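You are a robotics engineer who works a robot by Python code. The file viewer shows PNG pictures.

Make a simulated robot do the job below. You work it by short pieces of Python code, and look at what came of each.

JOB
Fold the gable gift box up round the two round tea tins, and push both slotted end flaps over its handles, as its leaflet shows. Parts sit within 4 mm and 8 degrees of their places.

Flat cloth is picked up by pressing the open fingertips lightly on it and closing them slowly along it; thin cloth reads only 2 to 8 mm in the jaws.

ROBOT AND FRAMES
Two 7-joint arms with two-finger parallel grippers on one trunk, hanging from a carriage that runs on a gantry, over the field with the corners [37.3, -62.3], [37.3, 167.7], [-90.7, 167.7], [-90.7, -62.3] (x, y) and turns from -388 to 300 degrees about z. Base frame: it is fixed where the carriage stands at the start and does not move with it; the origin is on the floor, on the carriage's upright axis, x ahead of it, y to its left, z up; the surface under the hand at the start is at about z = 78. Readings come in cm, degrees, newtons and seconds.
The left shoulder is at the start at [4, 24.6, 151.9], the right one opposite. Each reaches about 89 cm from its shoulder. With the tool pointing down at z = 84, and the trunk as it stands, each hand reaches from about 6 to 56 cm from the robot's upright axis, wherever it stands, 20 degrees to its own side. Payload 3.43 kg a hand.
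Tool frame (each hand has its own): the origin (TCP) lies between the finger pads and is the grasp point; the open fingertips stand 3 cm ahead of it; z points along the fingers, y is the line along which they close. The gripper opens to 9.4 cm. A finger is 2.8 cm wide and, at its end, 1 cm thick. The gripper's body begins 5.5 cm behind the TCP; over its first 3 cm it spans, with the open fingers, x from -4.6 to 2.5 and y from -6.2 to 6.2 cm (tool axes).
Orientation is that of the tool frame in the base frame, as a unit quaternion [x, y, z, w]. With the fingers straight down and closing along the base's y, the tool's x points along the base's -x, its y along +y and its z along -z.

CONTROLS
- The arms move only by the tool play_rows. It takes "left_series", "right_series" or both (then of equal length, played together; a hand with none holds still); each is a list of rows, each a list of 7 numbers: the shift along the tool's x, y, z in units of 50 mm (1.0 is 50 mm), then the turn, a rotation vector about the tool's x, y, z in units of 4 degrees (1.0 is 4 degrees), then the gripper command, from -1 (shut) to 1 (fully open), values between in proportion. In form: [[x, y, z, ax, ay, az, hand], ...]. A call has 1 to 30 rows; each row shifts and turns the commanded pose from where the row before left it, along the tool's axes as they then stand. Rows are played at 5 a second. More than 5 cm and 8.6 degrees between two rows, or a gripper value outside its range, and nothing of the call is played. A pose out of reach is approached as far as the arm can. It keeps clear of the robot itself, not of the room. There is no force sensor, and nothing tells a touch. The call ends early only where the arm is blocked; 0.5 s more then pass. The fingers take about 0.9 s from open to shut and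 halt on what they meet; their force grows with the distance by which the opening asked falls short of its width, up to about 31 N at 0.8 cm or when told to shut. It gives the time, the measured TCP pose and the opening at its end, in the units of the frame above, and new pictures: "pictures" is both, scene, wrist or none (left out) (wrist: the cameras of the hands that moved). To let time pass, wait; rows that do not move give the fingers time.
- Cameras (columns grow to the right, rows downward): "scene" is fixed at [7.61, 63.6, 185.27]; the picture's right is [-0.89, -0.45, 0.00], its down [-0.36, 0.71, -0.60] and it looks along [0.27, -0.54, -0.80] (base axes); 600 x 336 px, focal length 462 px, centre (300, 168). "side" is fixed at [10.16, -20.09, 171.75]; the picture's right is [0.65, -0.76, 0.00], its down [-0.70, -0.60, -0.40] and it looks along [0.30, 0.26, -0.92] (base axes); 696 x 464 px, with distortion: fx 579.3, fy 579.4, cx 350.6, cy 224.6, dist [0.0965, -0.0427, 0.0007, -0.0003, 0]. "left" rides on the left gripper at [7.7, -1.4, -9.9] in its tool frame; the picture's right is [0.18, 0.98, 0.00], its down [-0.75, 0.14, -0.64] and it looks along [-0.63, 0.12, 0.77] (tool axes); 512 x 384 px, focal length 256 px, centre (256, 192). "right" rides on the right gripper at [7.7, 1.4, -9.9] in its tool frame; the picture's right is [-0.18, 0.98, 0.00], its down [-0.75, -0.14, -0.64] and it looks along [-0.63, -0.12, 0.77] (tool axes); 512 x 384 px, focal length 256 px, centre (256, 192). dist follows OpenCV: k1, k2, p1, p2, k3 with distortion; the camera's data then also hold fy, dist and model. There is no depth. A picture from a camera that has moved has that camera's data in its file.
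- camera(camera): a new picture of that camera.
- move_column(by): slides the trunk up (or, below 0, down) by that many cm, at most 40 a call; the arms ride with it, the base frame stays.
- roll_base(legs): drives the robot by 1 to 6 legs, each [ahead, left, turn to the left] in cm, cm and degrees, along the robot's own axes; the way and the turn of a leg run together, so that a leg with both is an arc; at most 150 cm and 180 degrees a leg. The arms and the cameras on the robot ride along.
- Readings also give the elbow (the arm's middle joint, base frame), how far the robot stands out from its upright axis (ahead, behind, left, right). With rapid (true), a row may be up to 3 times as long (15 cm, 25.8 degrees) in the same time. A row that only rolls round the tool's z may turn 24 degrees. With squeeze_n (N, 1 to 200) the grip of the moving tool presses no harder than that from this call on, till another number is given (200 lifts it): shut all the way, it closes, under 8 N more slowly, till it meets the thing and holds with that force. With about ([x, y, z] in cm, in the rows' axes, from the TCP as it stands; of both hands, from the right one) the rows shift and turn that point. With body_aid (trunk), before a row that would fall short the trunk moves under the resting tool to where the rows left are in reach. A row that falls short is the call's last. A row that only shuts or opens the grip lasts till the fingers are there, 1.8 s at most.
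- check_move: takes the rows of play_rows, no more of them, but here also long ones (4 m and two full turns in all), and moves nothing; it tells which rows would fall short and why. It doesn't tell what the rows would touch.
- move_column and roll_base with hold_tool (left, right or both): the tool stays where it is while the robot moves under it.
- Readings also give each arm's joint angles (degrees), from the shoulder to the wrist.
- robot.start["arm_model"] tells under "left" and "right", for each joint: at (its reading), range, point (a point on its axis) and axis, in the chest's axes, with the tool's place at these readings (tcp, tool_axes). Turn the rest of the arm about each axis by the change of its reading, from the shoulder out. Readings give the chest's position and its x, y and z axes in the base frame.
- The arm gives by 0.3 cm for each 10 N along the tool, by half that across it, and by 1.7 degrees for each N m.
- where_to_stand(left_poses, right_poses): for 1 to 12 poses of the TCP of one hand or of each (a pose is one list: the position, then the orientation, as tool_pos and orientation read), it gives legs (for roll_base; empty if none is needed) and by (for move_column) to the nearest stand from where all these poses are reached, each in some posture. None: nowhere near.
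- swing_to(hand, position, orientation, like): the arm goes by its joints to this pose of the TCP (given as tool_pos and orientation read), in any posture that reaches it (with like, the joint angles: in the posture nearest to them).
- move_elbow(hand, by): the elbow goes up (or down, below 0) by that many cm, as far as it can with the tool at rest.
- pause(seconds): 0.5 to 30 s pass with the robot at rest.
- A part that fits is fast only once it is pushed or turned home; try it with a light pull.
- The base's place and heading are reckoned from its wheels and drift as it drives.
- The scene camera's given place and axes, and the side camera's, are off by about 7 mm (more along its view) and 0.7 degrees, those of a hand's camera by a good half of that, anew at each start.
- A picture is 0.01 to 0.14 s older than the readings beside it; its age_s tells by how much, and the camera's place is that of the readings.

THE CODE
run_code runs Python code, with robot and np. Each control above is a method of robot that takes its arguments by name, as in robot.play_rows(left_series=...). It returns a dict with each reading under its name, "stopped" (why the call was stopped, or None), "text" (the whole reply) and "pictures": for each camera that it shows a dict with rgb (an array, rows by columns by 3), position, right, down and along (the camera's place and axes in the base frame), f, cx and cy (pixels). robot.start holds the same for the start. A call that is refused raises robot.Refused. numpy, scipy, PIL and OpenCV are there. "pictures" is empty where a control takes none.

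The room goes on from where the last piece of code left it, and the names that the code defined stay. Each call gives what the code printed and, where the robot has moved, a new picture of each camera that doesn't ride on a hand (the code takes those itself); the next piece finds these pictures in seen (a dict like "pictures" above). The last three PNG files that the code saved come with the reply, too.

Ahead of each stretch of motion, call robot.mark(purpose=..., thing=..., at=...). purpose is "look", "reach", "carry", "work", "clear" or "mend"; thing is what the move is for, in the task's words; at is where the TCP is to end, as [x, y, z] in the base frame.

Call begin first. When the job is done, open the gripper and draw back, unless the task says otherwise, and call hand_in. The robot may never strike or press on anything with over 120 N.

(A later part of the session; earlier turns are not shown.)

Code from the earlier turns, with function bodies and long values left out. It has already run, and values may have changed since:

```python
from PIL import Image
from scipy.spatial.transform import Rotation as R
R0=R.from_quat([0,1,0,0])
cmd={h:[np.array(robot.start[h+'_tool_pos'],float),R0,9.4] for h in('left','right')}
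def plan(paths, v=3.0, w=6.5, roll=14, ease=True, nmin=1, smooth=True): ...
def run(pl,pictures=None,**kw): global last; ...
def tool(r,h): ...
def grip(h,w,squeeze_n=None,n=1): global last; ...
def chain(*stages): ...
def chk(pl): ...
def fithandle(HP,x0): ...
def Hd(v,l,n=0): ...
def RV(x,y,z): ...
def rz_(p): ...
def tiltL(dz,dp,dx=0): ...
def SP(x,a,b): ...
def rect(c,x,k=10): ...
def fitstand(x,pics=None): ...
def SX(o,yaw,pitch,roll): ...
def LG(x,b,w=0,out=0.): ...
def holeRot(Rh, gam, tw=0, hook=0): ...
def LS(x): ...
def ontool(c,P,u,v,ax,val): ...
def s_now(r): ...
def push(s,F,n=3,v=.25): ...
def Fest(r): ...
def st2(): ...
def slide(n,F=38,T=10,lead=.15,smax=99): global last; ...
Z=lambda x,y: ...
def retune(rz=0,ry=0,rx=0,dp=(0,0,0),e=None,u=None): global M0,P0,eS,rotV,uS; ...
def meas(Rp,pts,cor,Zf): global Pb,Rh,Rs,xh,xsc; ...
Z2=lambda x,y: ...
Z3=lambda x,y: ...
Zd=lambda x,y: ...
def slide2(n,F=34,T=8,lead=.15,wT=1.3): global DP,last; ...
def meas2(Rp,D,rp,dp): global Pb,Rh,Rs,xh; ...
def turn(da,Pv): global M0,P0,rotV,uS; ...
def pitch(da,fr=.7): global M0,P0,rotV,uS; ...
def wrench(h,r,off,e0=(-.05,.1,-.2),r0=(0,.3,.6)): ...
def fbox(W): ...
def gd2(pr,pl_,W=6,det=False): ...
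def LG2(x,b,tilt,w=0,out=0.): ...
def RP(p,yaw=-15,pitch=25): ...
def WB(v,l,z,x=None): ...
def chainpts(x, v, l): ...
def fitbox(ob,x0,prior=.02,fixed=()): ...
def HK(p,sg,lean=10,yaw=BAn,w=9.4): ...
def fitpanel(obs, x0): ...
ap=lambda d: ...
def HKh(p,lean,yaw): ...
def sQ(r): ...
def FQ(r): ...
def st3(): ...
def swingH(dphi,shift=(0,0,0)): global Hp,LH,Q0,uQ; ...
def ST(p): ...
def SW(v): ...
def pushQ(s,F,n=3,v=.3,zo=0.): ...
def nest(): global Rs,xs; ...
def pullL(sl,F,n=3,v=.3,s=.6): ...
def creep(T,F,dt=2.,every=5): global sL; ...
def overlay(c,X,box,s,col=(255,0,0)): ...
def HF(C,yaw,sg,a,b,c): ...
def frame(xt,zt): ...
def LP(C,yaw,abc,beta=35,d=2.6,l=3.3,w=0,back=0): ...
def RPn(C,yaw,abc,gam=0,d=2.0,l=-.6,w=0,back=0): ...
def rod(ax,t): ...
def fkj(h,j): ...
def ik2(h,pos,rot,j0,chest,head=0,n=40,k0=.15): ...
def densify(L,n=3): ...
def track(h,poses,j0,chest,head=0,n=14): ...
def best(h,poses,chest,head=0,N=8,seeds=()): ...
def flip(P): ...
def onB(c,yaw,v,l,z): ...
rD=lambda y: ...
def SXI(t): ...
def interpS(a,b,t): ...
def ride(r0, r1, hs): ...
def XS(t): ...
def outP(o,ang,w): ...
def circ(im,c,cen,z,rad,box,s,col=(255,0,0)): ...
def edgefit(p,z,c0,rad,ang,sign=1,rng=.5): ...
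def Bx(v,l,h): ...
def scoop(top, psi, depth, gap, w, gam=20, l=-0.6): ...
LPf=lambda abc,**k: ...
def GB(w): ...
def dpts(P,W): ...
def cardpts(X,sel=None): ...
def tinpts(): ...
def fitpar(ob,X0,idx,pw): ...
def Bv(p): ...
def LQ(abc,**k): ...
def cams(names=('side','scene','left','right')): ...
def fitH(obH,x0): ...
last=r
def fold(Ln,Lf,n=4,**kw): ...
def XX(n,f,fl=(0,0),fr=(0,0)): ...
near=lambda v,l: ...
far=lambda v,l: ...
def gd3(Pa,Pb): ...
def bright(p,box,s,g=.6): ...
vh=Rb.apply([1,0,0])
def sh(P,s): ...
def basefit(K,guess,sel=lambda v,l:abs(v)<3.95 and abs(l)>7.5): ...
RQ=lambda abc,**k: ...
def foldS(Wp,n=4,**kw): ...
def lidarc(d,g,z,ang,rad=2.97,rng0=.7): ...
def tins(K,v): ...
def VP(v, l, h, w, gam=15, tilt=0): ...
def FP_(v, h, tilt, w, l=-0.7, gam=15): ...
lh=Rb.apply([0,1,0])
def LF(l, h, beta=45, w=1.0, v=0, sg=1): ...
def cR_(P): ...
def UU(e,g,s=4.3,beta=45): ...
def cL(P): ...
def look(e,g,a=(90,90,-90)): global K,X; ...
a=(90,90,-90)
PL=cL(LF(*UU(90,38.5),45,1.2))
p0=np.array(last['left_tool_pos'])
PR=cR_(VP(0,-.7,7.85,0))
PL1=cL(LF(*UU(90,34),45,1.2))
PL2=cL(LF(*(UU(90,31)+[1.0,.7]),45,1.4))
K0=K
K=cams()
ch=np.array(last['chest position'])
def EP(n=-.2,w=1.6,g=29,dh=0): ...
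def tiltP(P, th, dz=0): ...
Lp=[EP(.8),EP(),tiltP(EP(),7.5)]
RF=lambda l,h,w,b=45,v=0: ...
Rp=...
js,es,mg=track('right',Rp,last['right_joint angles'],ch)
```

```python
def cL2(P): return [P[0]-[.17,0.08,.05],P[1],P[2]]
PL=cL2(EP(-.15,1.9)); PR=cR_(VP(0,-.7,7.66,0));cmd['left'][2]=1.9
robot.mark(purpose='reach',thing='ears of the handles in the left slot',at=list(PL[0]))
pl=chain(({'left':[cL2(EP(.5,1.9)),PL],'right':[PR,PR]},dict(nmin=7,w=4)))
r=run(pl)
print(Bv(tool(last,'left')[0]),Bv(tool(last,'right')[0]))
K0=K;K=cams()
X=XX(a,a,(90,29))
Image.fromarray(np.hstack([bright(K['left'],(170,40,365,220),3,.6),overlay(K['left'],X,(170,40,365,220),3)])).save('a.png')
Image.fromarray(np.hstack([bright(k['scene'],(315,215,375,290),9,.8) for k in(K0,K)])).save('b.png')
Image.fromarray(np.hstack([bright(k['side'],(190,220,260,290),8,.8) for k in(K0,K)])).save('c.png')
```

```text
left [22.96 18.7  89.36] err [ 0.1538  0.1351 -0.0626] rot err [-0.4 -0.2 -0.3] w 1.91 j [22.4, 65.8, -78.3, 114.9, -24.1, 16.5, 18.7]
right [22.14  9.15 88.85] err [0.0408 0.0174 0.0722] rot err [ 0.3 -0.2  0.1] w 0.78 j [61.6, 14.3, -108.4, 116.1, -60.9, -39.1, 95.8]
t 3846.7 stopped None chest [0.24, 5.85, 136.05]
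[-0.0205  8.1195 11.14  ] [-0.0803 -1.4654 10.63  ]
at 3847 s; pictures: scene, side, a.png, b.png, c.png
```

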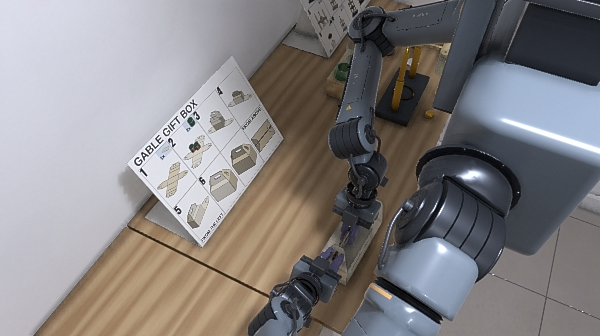

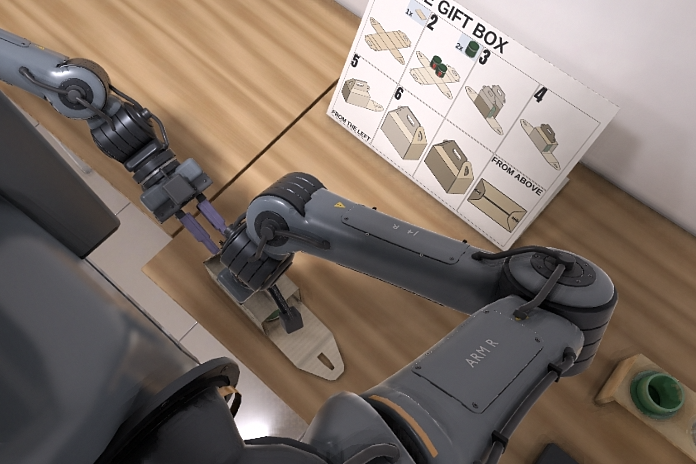

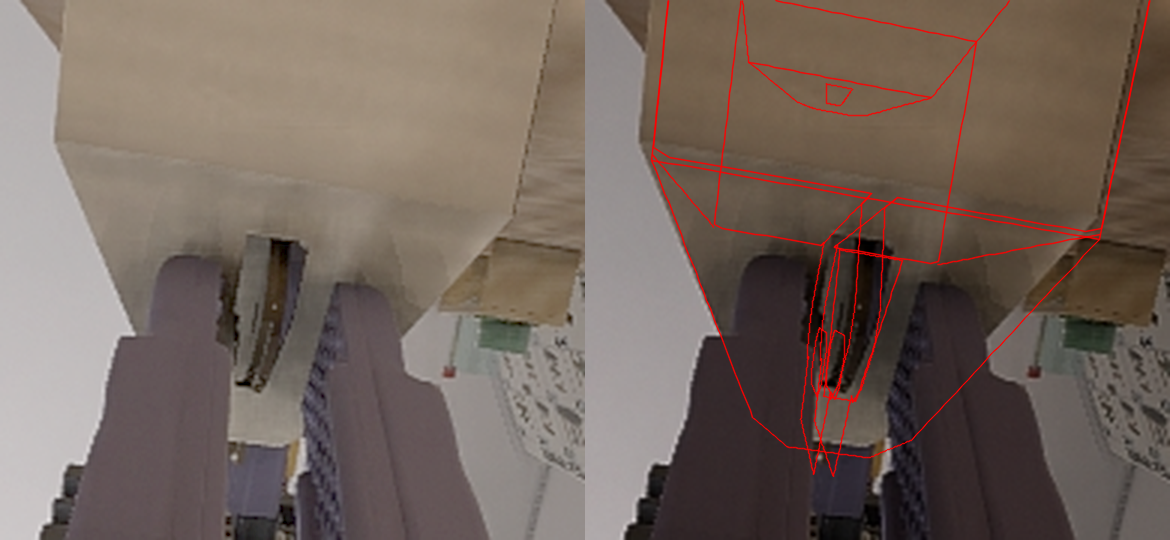

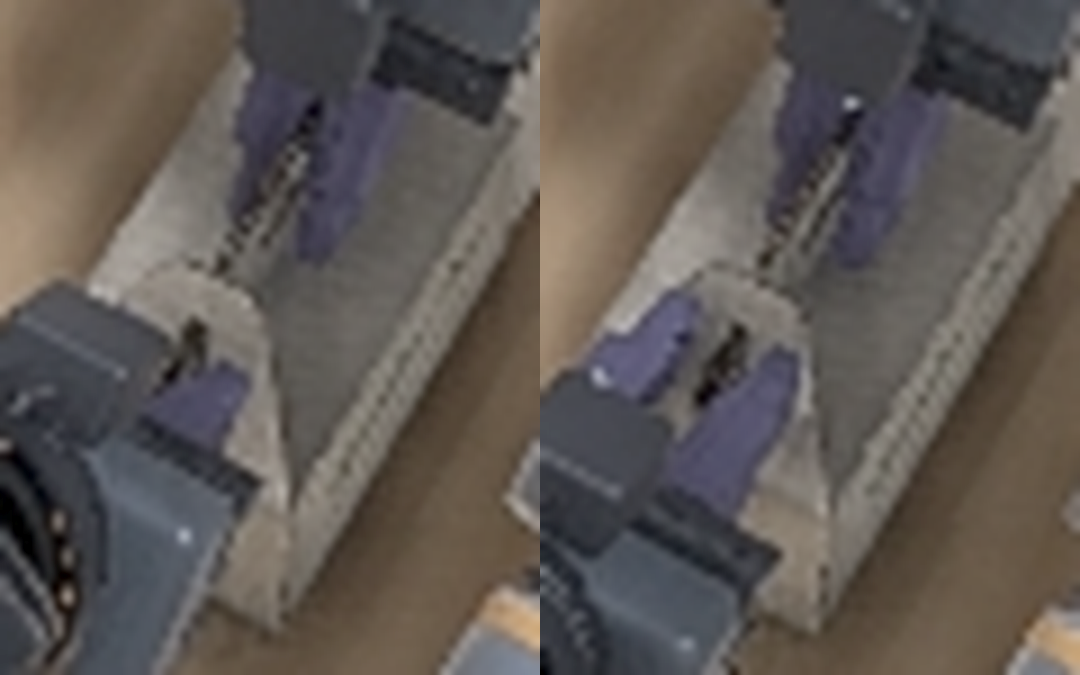

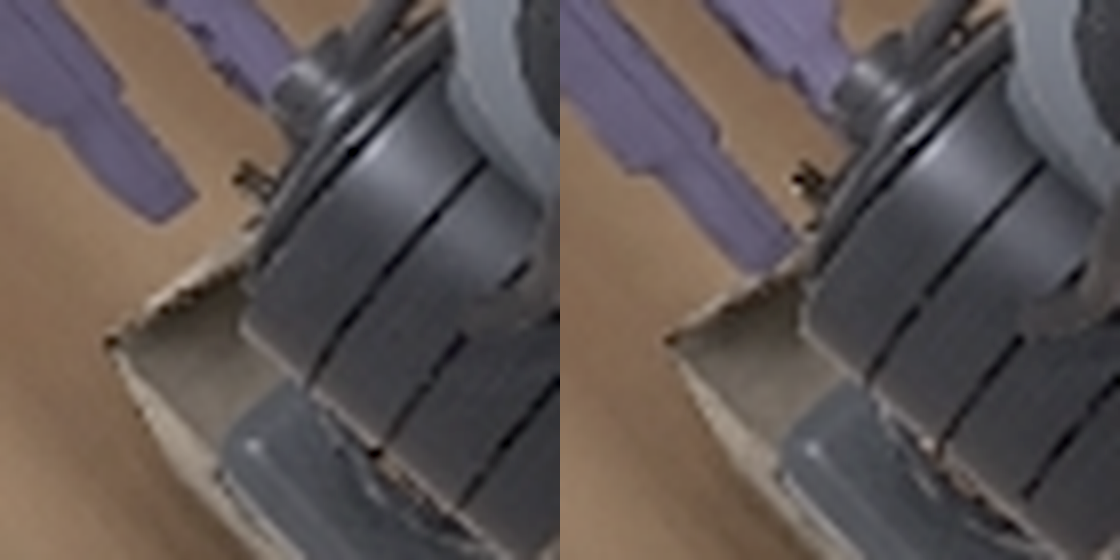

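```python
robot.mark(purpose='reach',thing='ears of the handles in the left slot',at=list(cmd['left'][0]))
r=grip('left',0,squeeze_n=30)
K0=K;K=cams()
Image.fromarray(np.hstack([bright(k['left'],(170,40,365,220),3,.6) for k in(K0,K)])).save('a.png')
Image.fromarray(np.hstack([bright(k['scene'],(315,215,375,290),9,.8) for k in(K0,K)])).save('b.png')
Image.fromarray(np.hstack([bright(k['right'],(120,0,350,230),2.5,.9) for k in(K0,K)])).save('c.png')
```

```text
left [23.   18.69 89.31] err [ 0.1938  0.1251 -0.1126] rot err [-0.4 -0.1 -0.3] w 0.35 j [22.3, 65.7, -78.3, 114.8, -24.1, 16.7, 18.7]
right [22.18  9.12 88.8 ] err [ 0.0808 -0.0126  0.0222] rot err [ 0.3 -0.2  0. ] w 0.78 j [61.5, 14.3, -108.4, 116.1, -60.8, -39.1, 95.8]
t 3847.4 stopped None chest [0.25, 5.83, 136.03]
at 3847 s; pictures: scene, side, a.png, b.png, c.png
```

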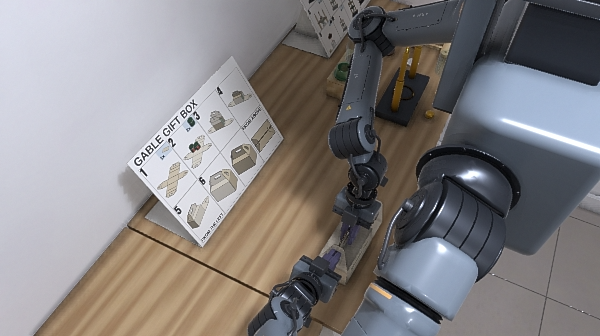

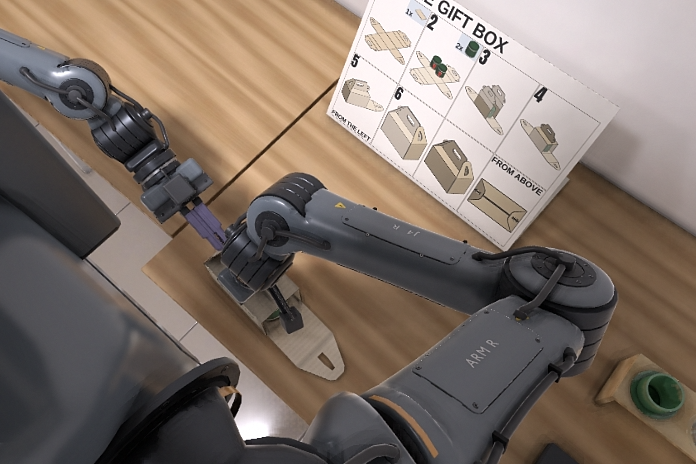

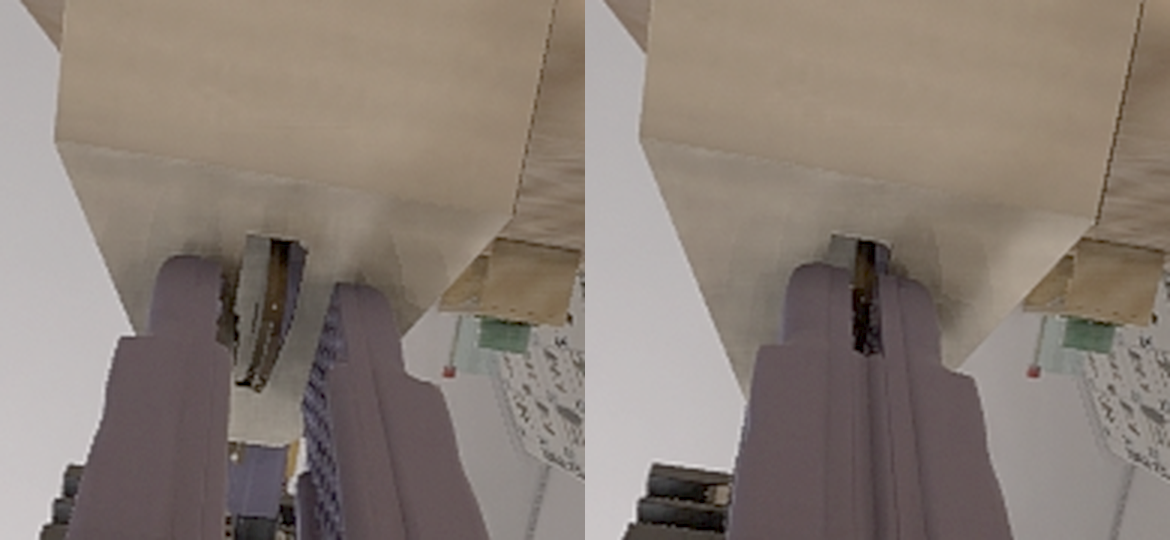

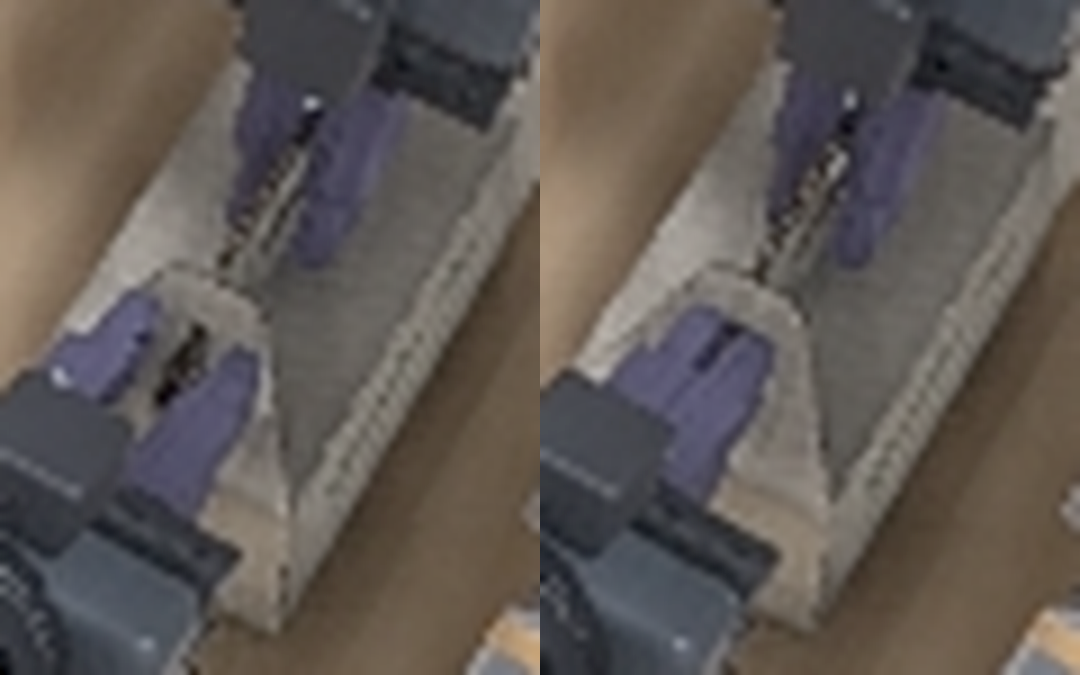

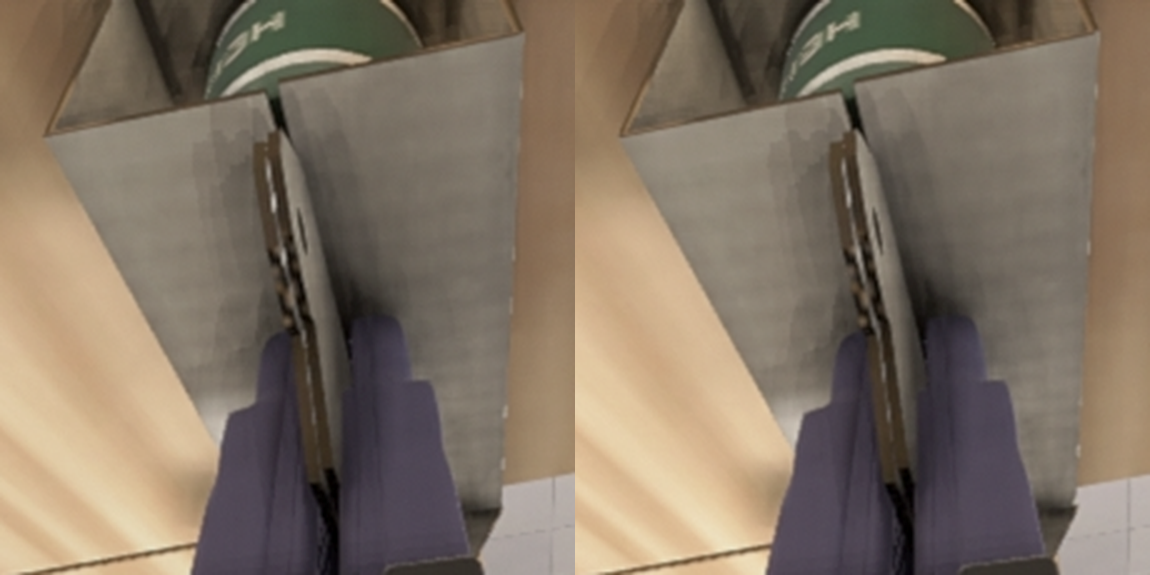

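```python
EP0=list(cmd['left'])
tgt=cR_(RF(19,8,1.2,40))
robot.mark(purpose='clear',thing='handles',at=list(cR_(VP(0,-3,9.6,2.6,18))[0]))
r=grip('right',2.6,n=1)
robot.mark(purpose='reach',thing='right slotted end flap',at=list(tgt[0]))
pl=plan({'right':[cR_(VP(0,-3,9.6,2.6,18)),cR_(VP(0,-10,10.2,2.6,28)),tgt]},v=2.2,w=4)
if chk(pl): r=run(pl)
print(last['right_elbow'])
K0=K;K=cams()
Image.fromarray(bright(K['right'],None,2,.8)).save('a.png')
Image.fromarray(bright(K['side'],(180,200,380,400),5,.9)).save('b.png')
Image.fromarray(bright(K['scene'],(300,170,420,300),7,.8)).save('c.png')
```

```text
left [22.85 18.63 89.35] err [ 0.0438  0.0651 -0.0726] rot err [-0.4 -0.1 -0.4] w 0.34 j [22.4, 65.6, -78.3, 114.8, -24.2, 16.7, 18.7]
right [22.18  9.19 88.82] err [0.0808 0.0574 0.0422] rot err [ 0.1 -0.1 -0. ] w 2.57 j [61.5, 14.0, -108.3, 115.9, -61.1, -38.9, 96.1]
t 3848.4 stopped None chest [0.25, 5.84, 136.04]
12 every row is in reach
left [22.86 18.65 89.36] err [ 0.0538  0.0851 -0.0626] rot err [-0.6 -0.1 -0.3] w 0.34 j [22.3, 65.5, -78.3, 114.5, -24.1, 16.7, 18.6]
right [ 20.5  -11.54  87.05] err [ 0.0447 -0.0163 -0.0259] rot err [-0.  -0.2  0.2] w 1.27 j [47.8, 70.9, -117.3, 119.9, -3.9, 4.8, 24.4]
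t 3851.3 stopped None chest [0.36, 5.86, 136.08]
[13.41, -49.8, 125.86]
at 3851 s; pictures: scene, side, a.png, b.png, c.png
```

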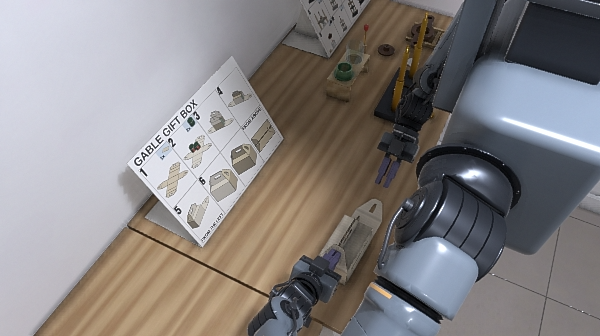

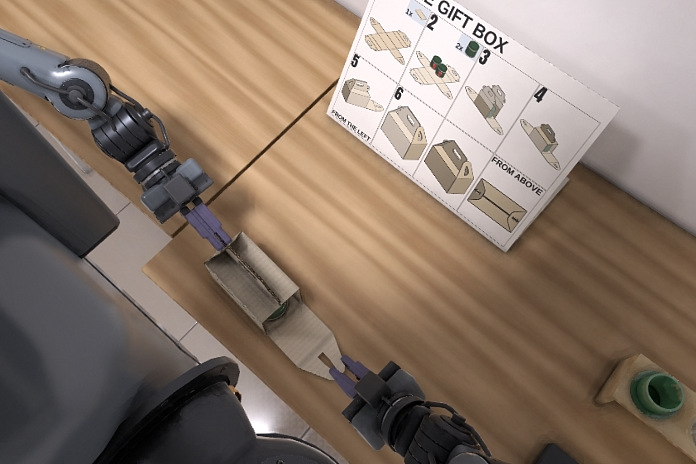

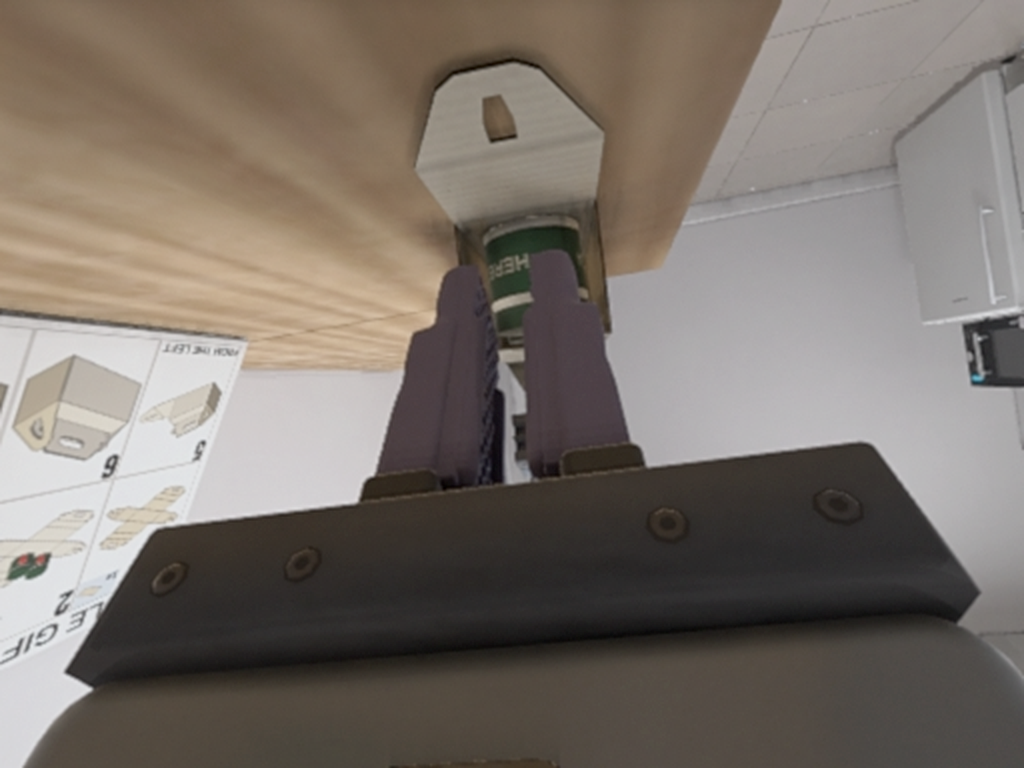

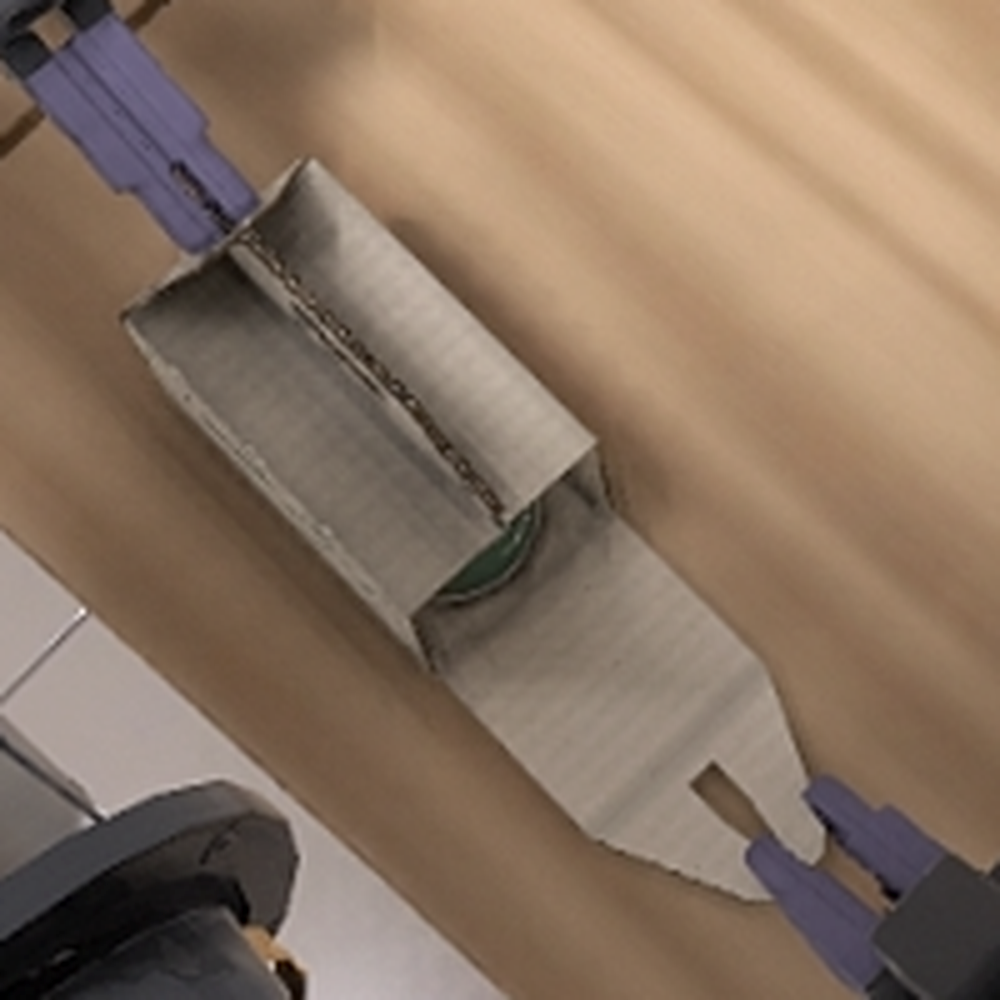

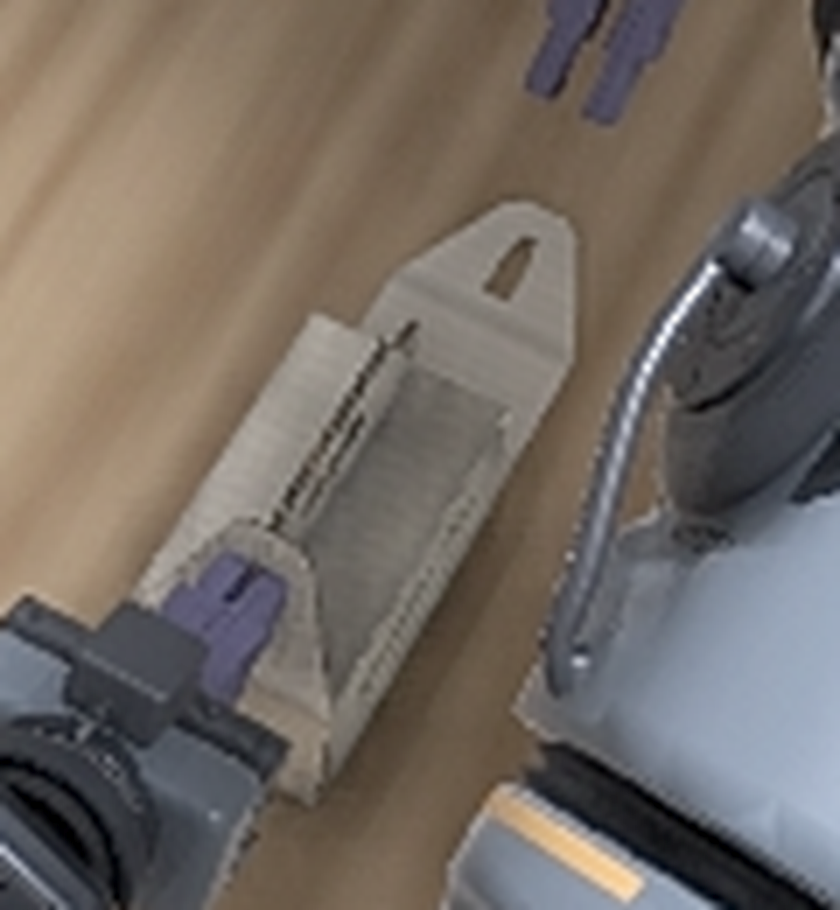

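```python
X=XX(a,a,(90,29))
Image.fromarray(overlay(K['side'],X,(180,210,360,390),6)).save('a.png')
Image.fromarray(overlay(K['right'],X,(190,20,320,200),6)).save('b.png')
Image.fromarray(overlay(K['scene'],X,(310,190,400,295),9)).save('c.png')
Kref=K
```

```text
at 3851 s; pictures: a.png, b.png, c.png
```

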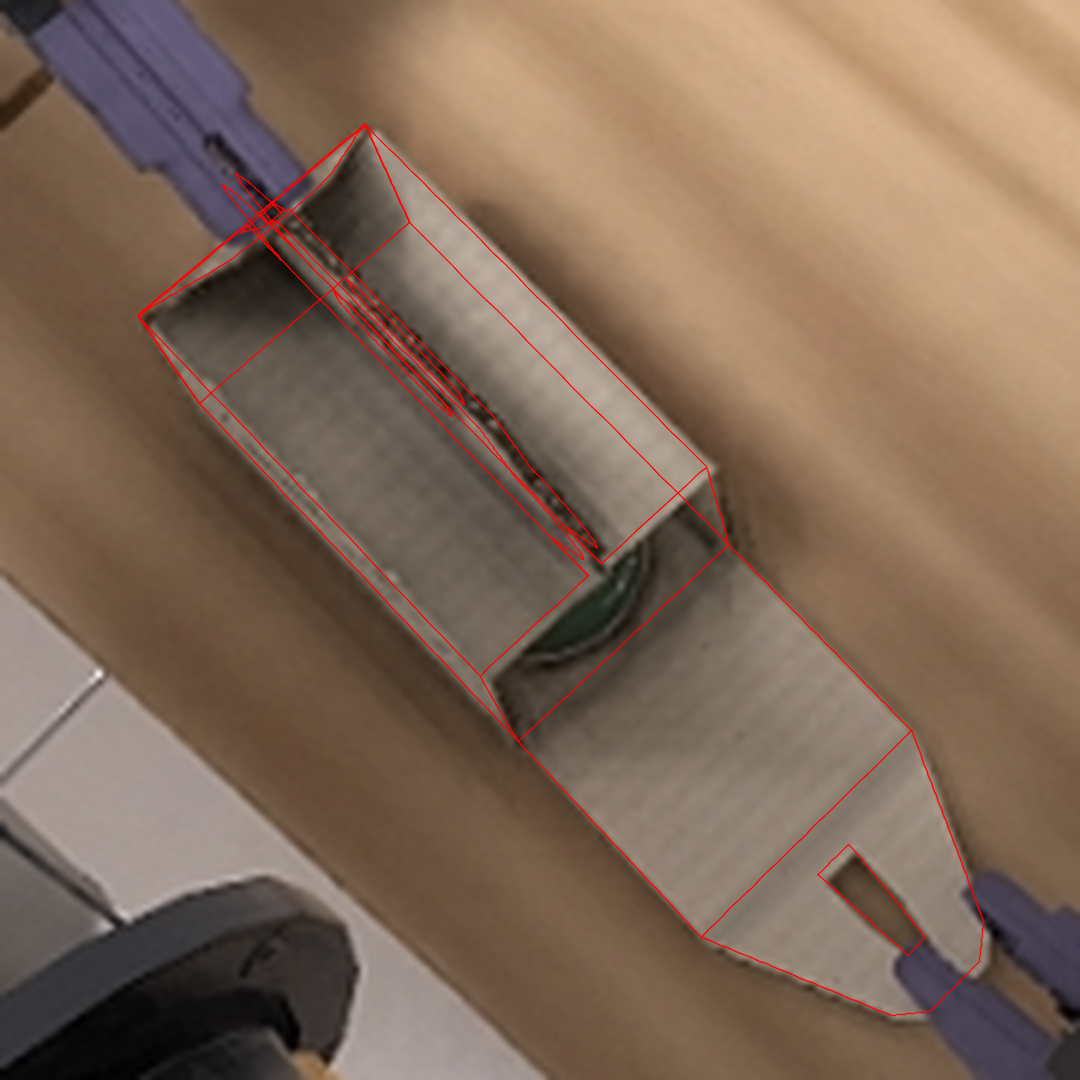

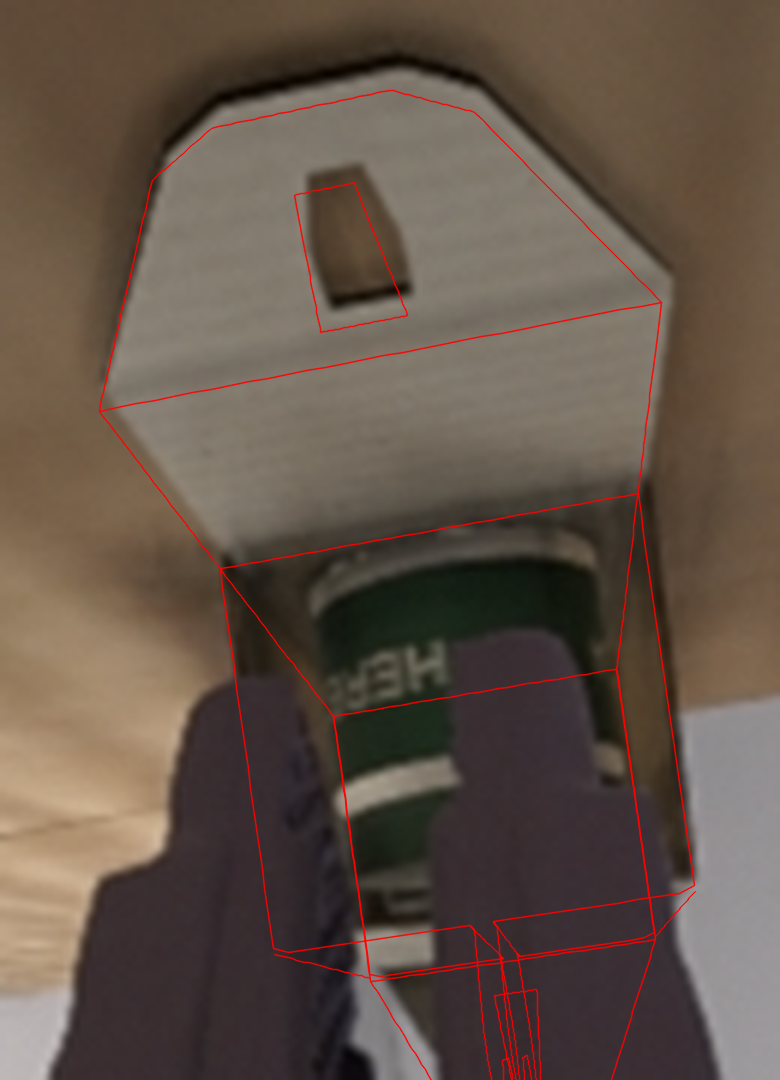

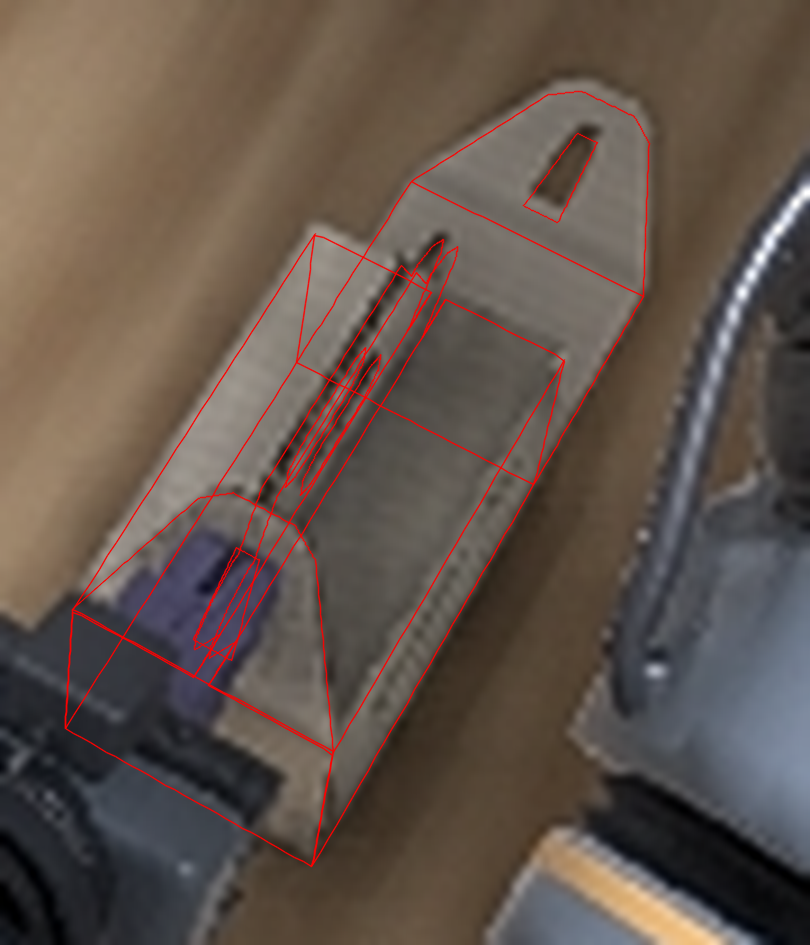

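```python
def cR2(P): return [P[0]-[.06,0,0]-.15*lh,P[1],P[2]]
tgt=cR2(RF(21.6,2.6,.6))
robot.mark(purpose='reach',thing='right slotted end flap',at=list(tgt[0]))
pl=plan({'left':[tiltP(EP0,3.7),tiltP(EP0,7.4)],'right':[cR2(RF(21,5,.6,43)),tgt]},v=1.2,w=1.2)
if chk(pl): r=run(pl)
print(last['right_elbow'])
K0=K;K=cams()
def Xt(th,fr=(0,0)):
    X=XX(a,a,(90,29),fr);P=tiltP([X[:3],R.from_rotvec(X[3:6]),0],th);X[:3]=P[0];X[3:6]=P[1].as_rotvec();return X
X=Xt(7.4)
Image.fromarray(overlay(K['side'],X,(180,210,380,410),5)).save('a.png')
Image.fromarray(overlay(K['right'],X,(150,60,360,260),5)).save('b.png')
Image.fromarray(overlay(K['scene'],X,(310,180,400,295),8)).save('c.png')
```

```text
8 every row is in reach
left [23.06 20.18 89.22] err [0.1394 0.1771 0.0359] rot err [ 0.2 -0.1 -0.3] w 0.34 j [20.7, 66.0, -78.1, 110.1, -22.0, 27.3, 16.3]
right [ 20.53 -14.14  81.8 ] err [ 0.2259  0.0385 -0.1514] rot err [-0.1  0.1  0.2] w 0.78 j [47.1, 67.3, -120.2, 112.4, -2.4, 4.3, 23.9]
t 3853.3 stopped None chest [0.3, 5.81, 135.92]
[13.98, -48.84, 124.0]
at 3853 s; pictures: scene, side, a.png, b.png, c.png
```

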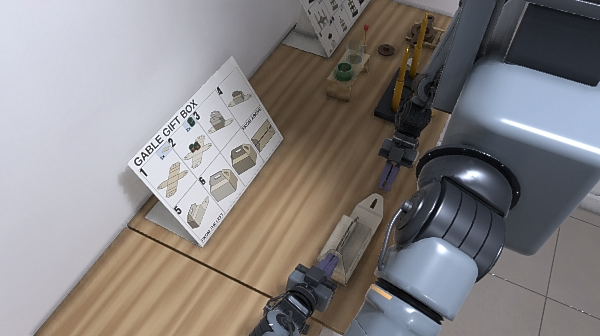

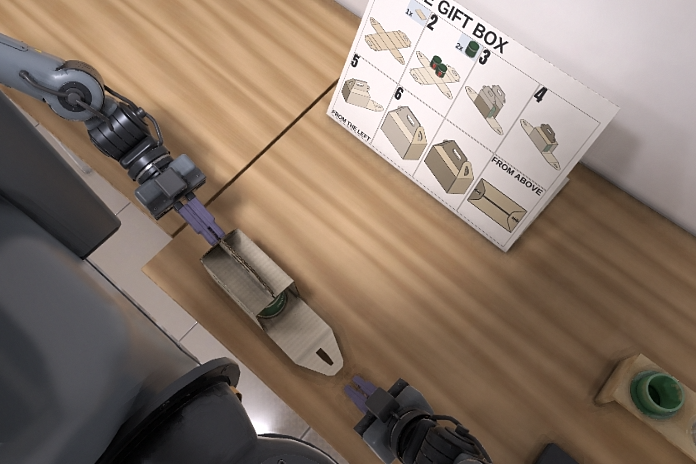

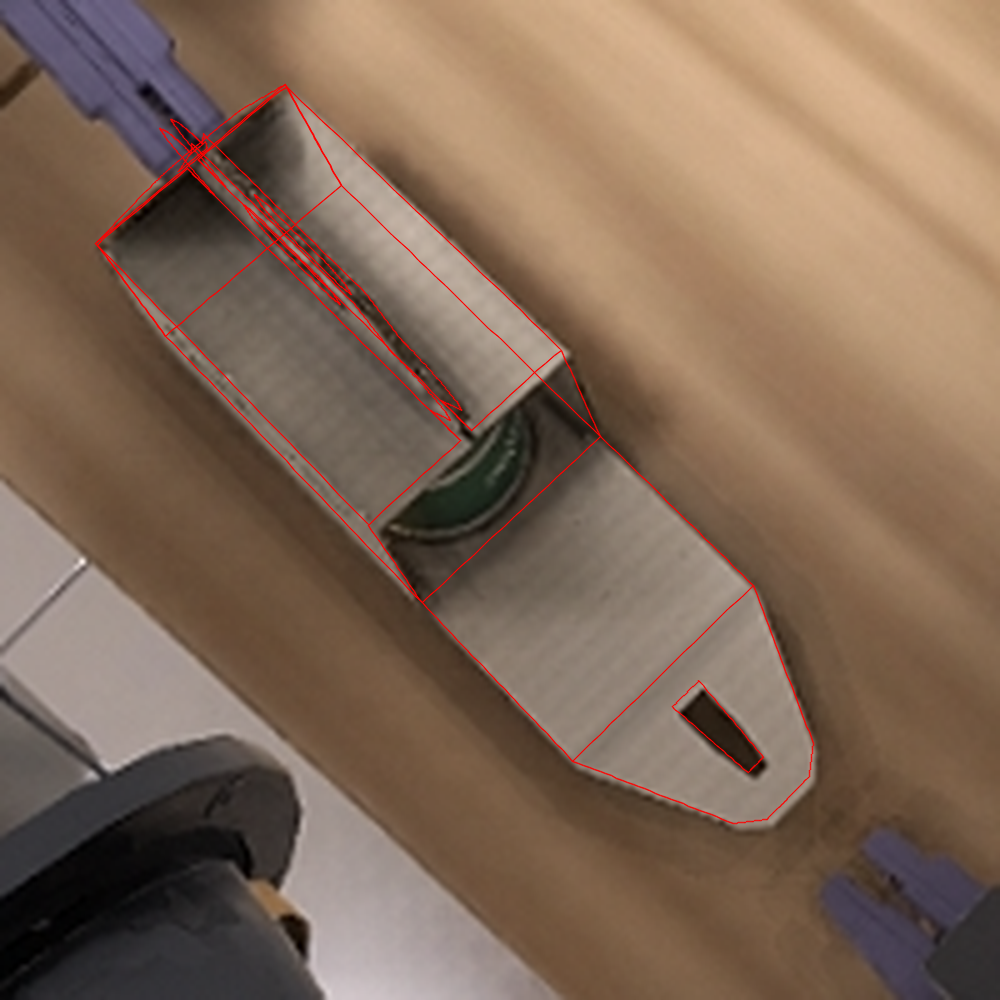

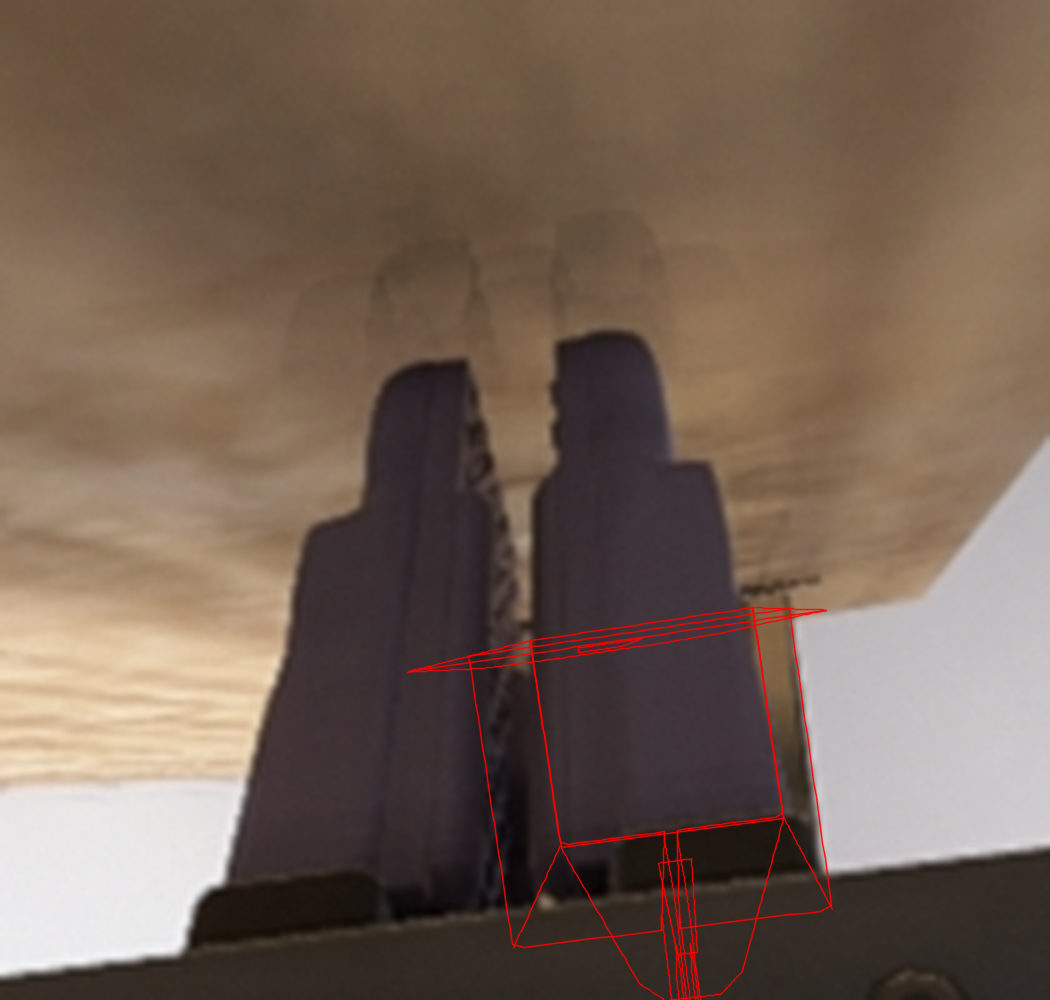

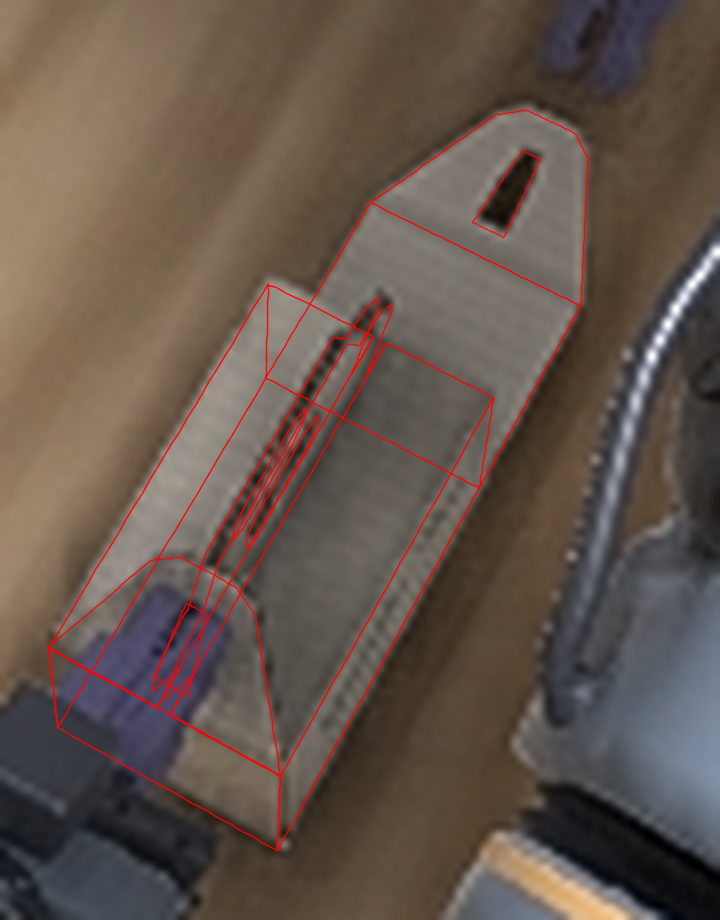

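```python
tgt=cR2(RF(*UU(76,19),1.2))
robot.mark(purpose='work',thing='right slotted end flap',at=list(tgt[0]))
pl=chain(({'right':[cR2(RF(18.95,2.45,.6))]},dict(v=1.0)),
 ({'left':[tiltP(EP0,3.7),EP0],'right':[cR2(RF(*UU(15,3),.6)),cR2(RF(*UU(22,7),.6))]},dict(v=.8,w=1.2)),
 ({'right':[cR2(RF(*UU(e,g),.6)) for e,g in[(35,12),(44,15),(52,17),(61,18),(70,18),(76,19)]]},dict(v=1.0)))
N=len(pl['right'])
for i in range(N): pl['right'][i][2]=.6 if i<N-8 else 1.2
if chk(pl): r=run(pl)
K0=K;K=cams()
X=Xt(0,(76,19))
Image.fromarray(overlay(K['side'],X,(180,210,340,370),6)).save('a.png')
Image.fromarray(np.hstack([bright(K['right'],(170,40,365,230),3,.7),overlay(K['right'],X,(170,40,365,230),3)])).save('b.png')
Image.fromarray(overlay(K['scene'],X,(310,180,400,295),8)).save('c.png')
```

```text
27 every row is in reach
left [23.07 18.76 89.26] err [ 0.2638  0.1951 -0.1626] rot err [-0.4 -0.  -0.6] w 0.34 j [22.1, 65.6, -77.9, 114.4, -24.4, 17.1, 18.5]
right [21.43 -0.94 90.64] err [ 0.0761  0.0458 -0.108 ] rot err [-0.2  0.2  0.1] w 1.16 j [51.9, 56.9, -114.7, 128.6, -9.2, -18.9, 37.2]
t 3859.0 stopped None chest [0.23, 5.99, 136.01]
at 3859 s; pictures: scene, side, a.png, b.png, c.png
```

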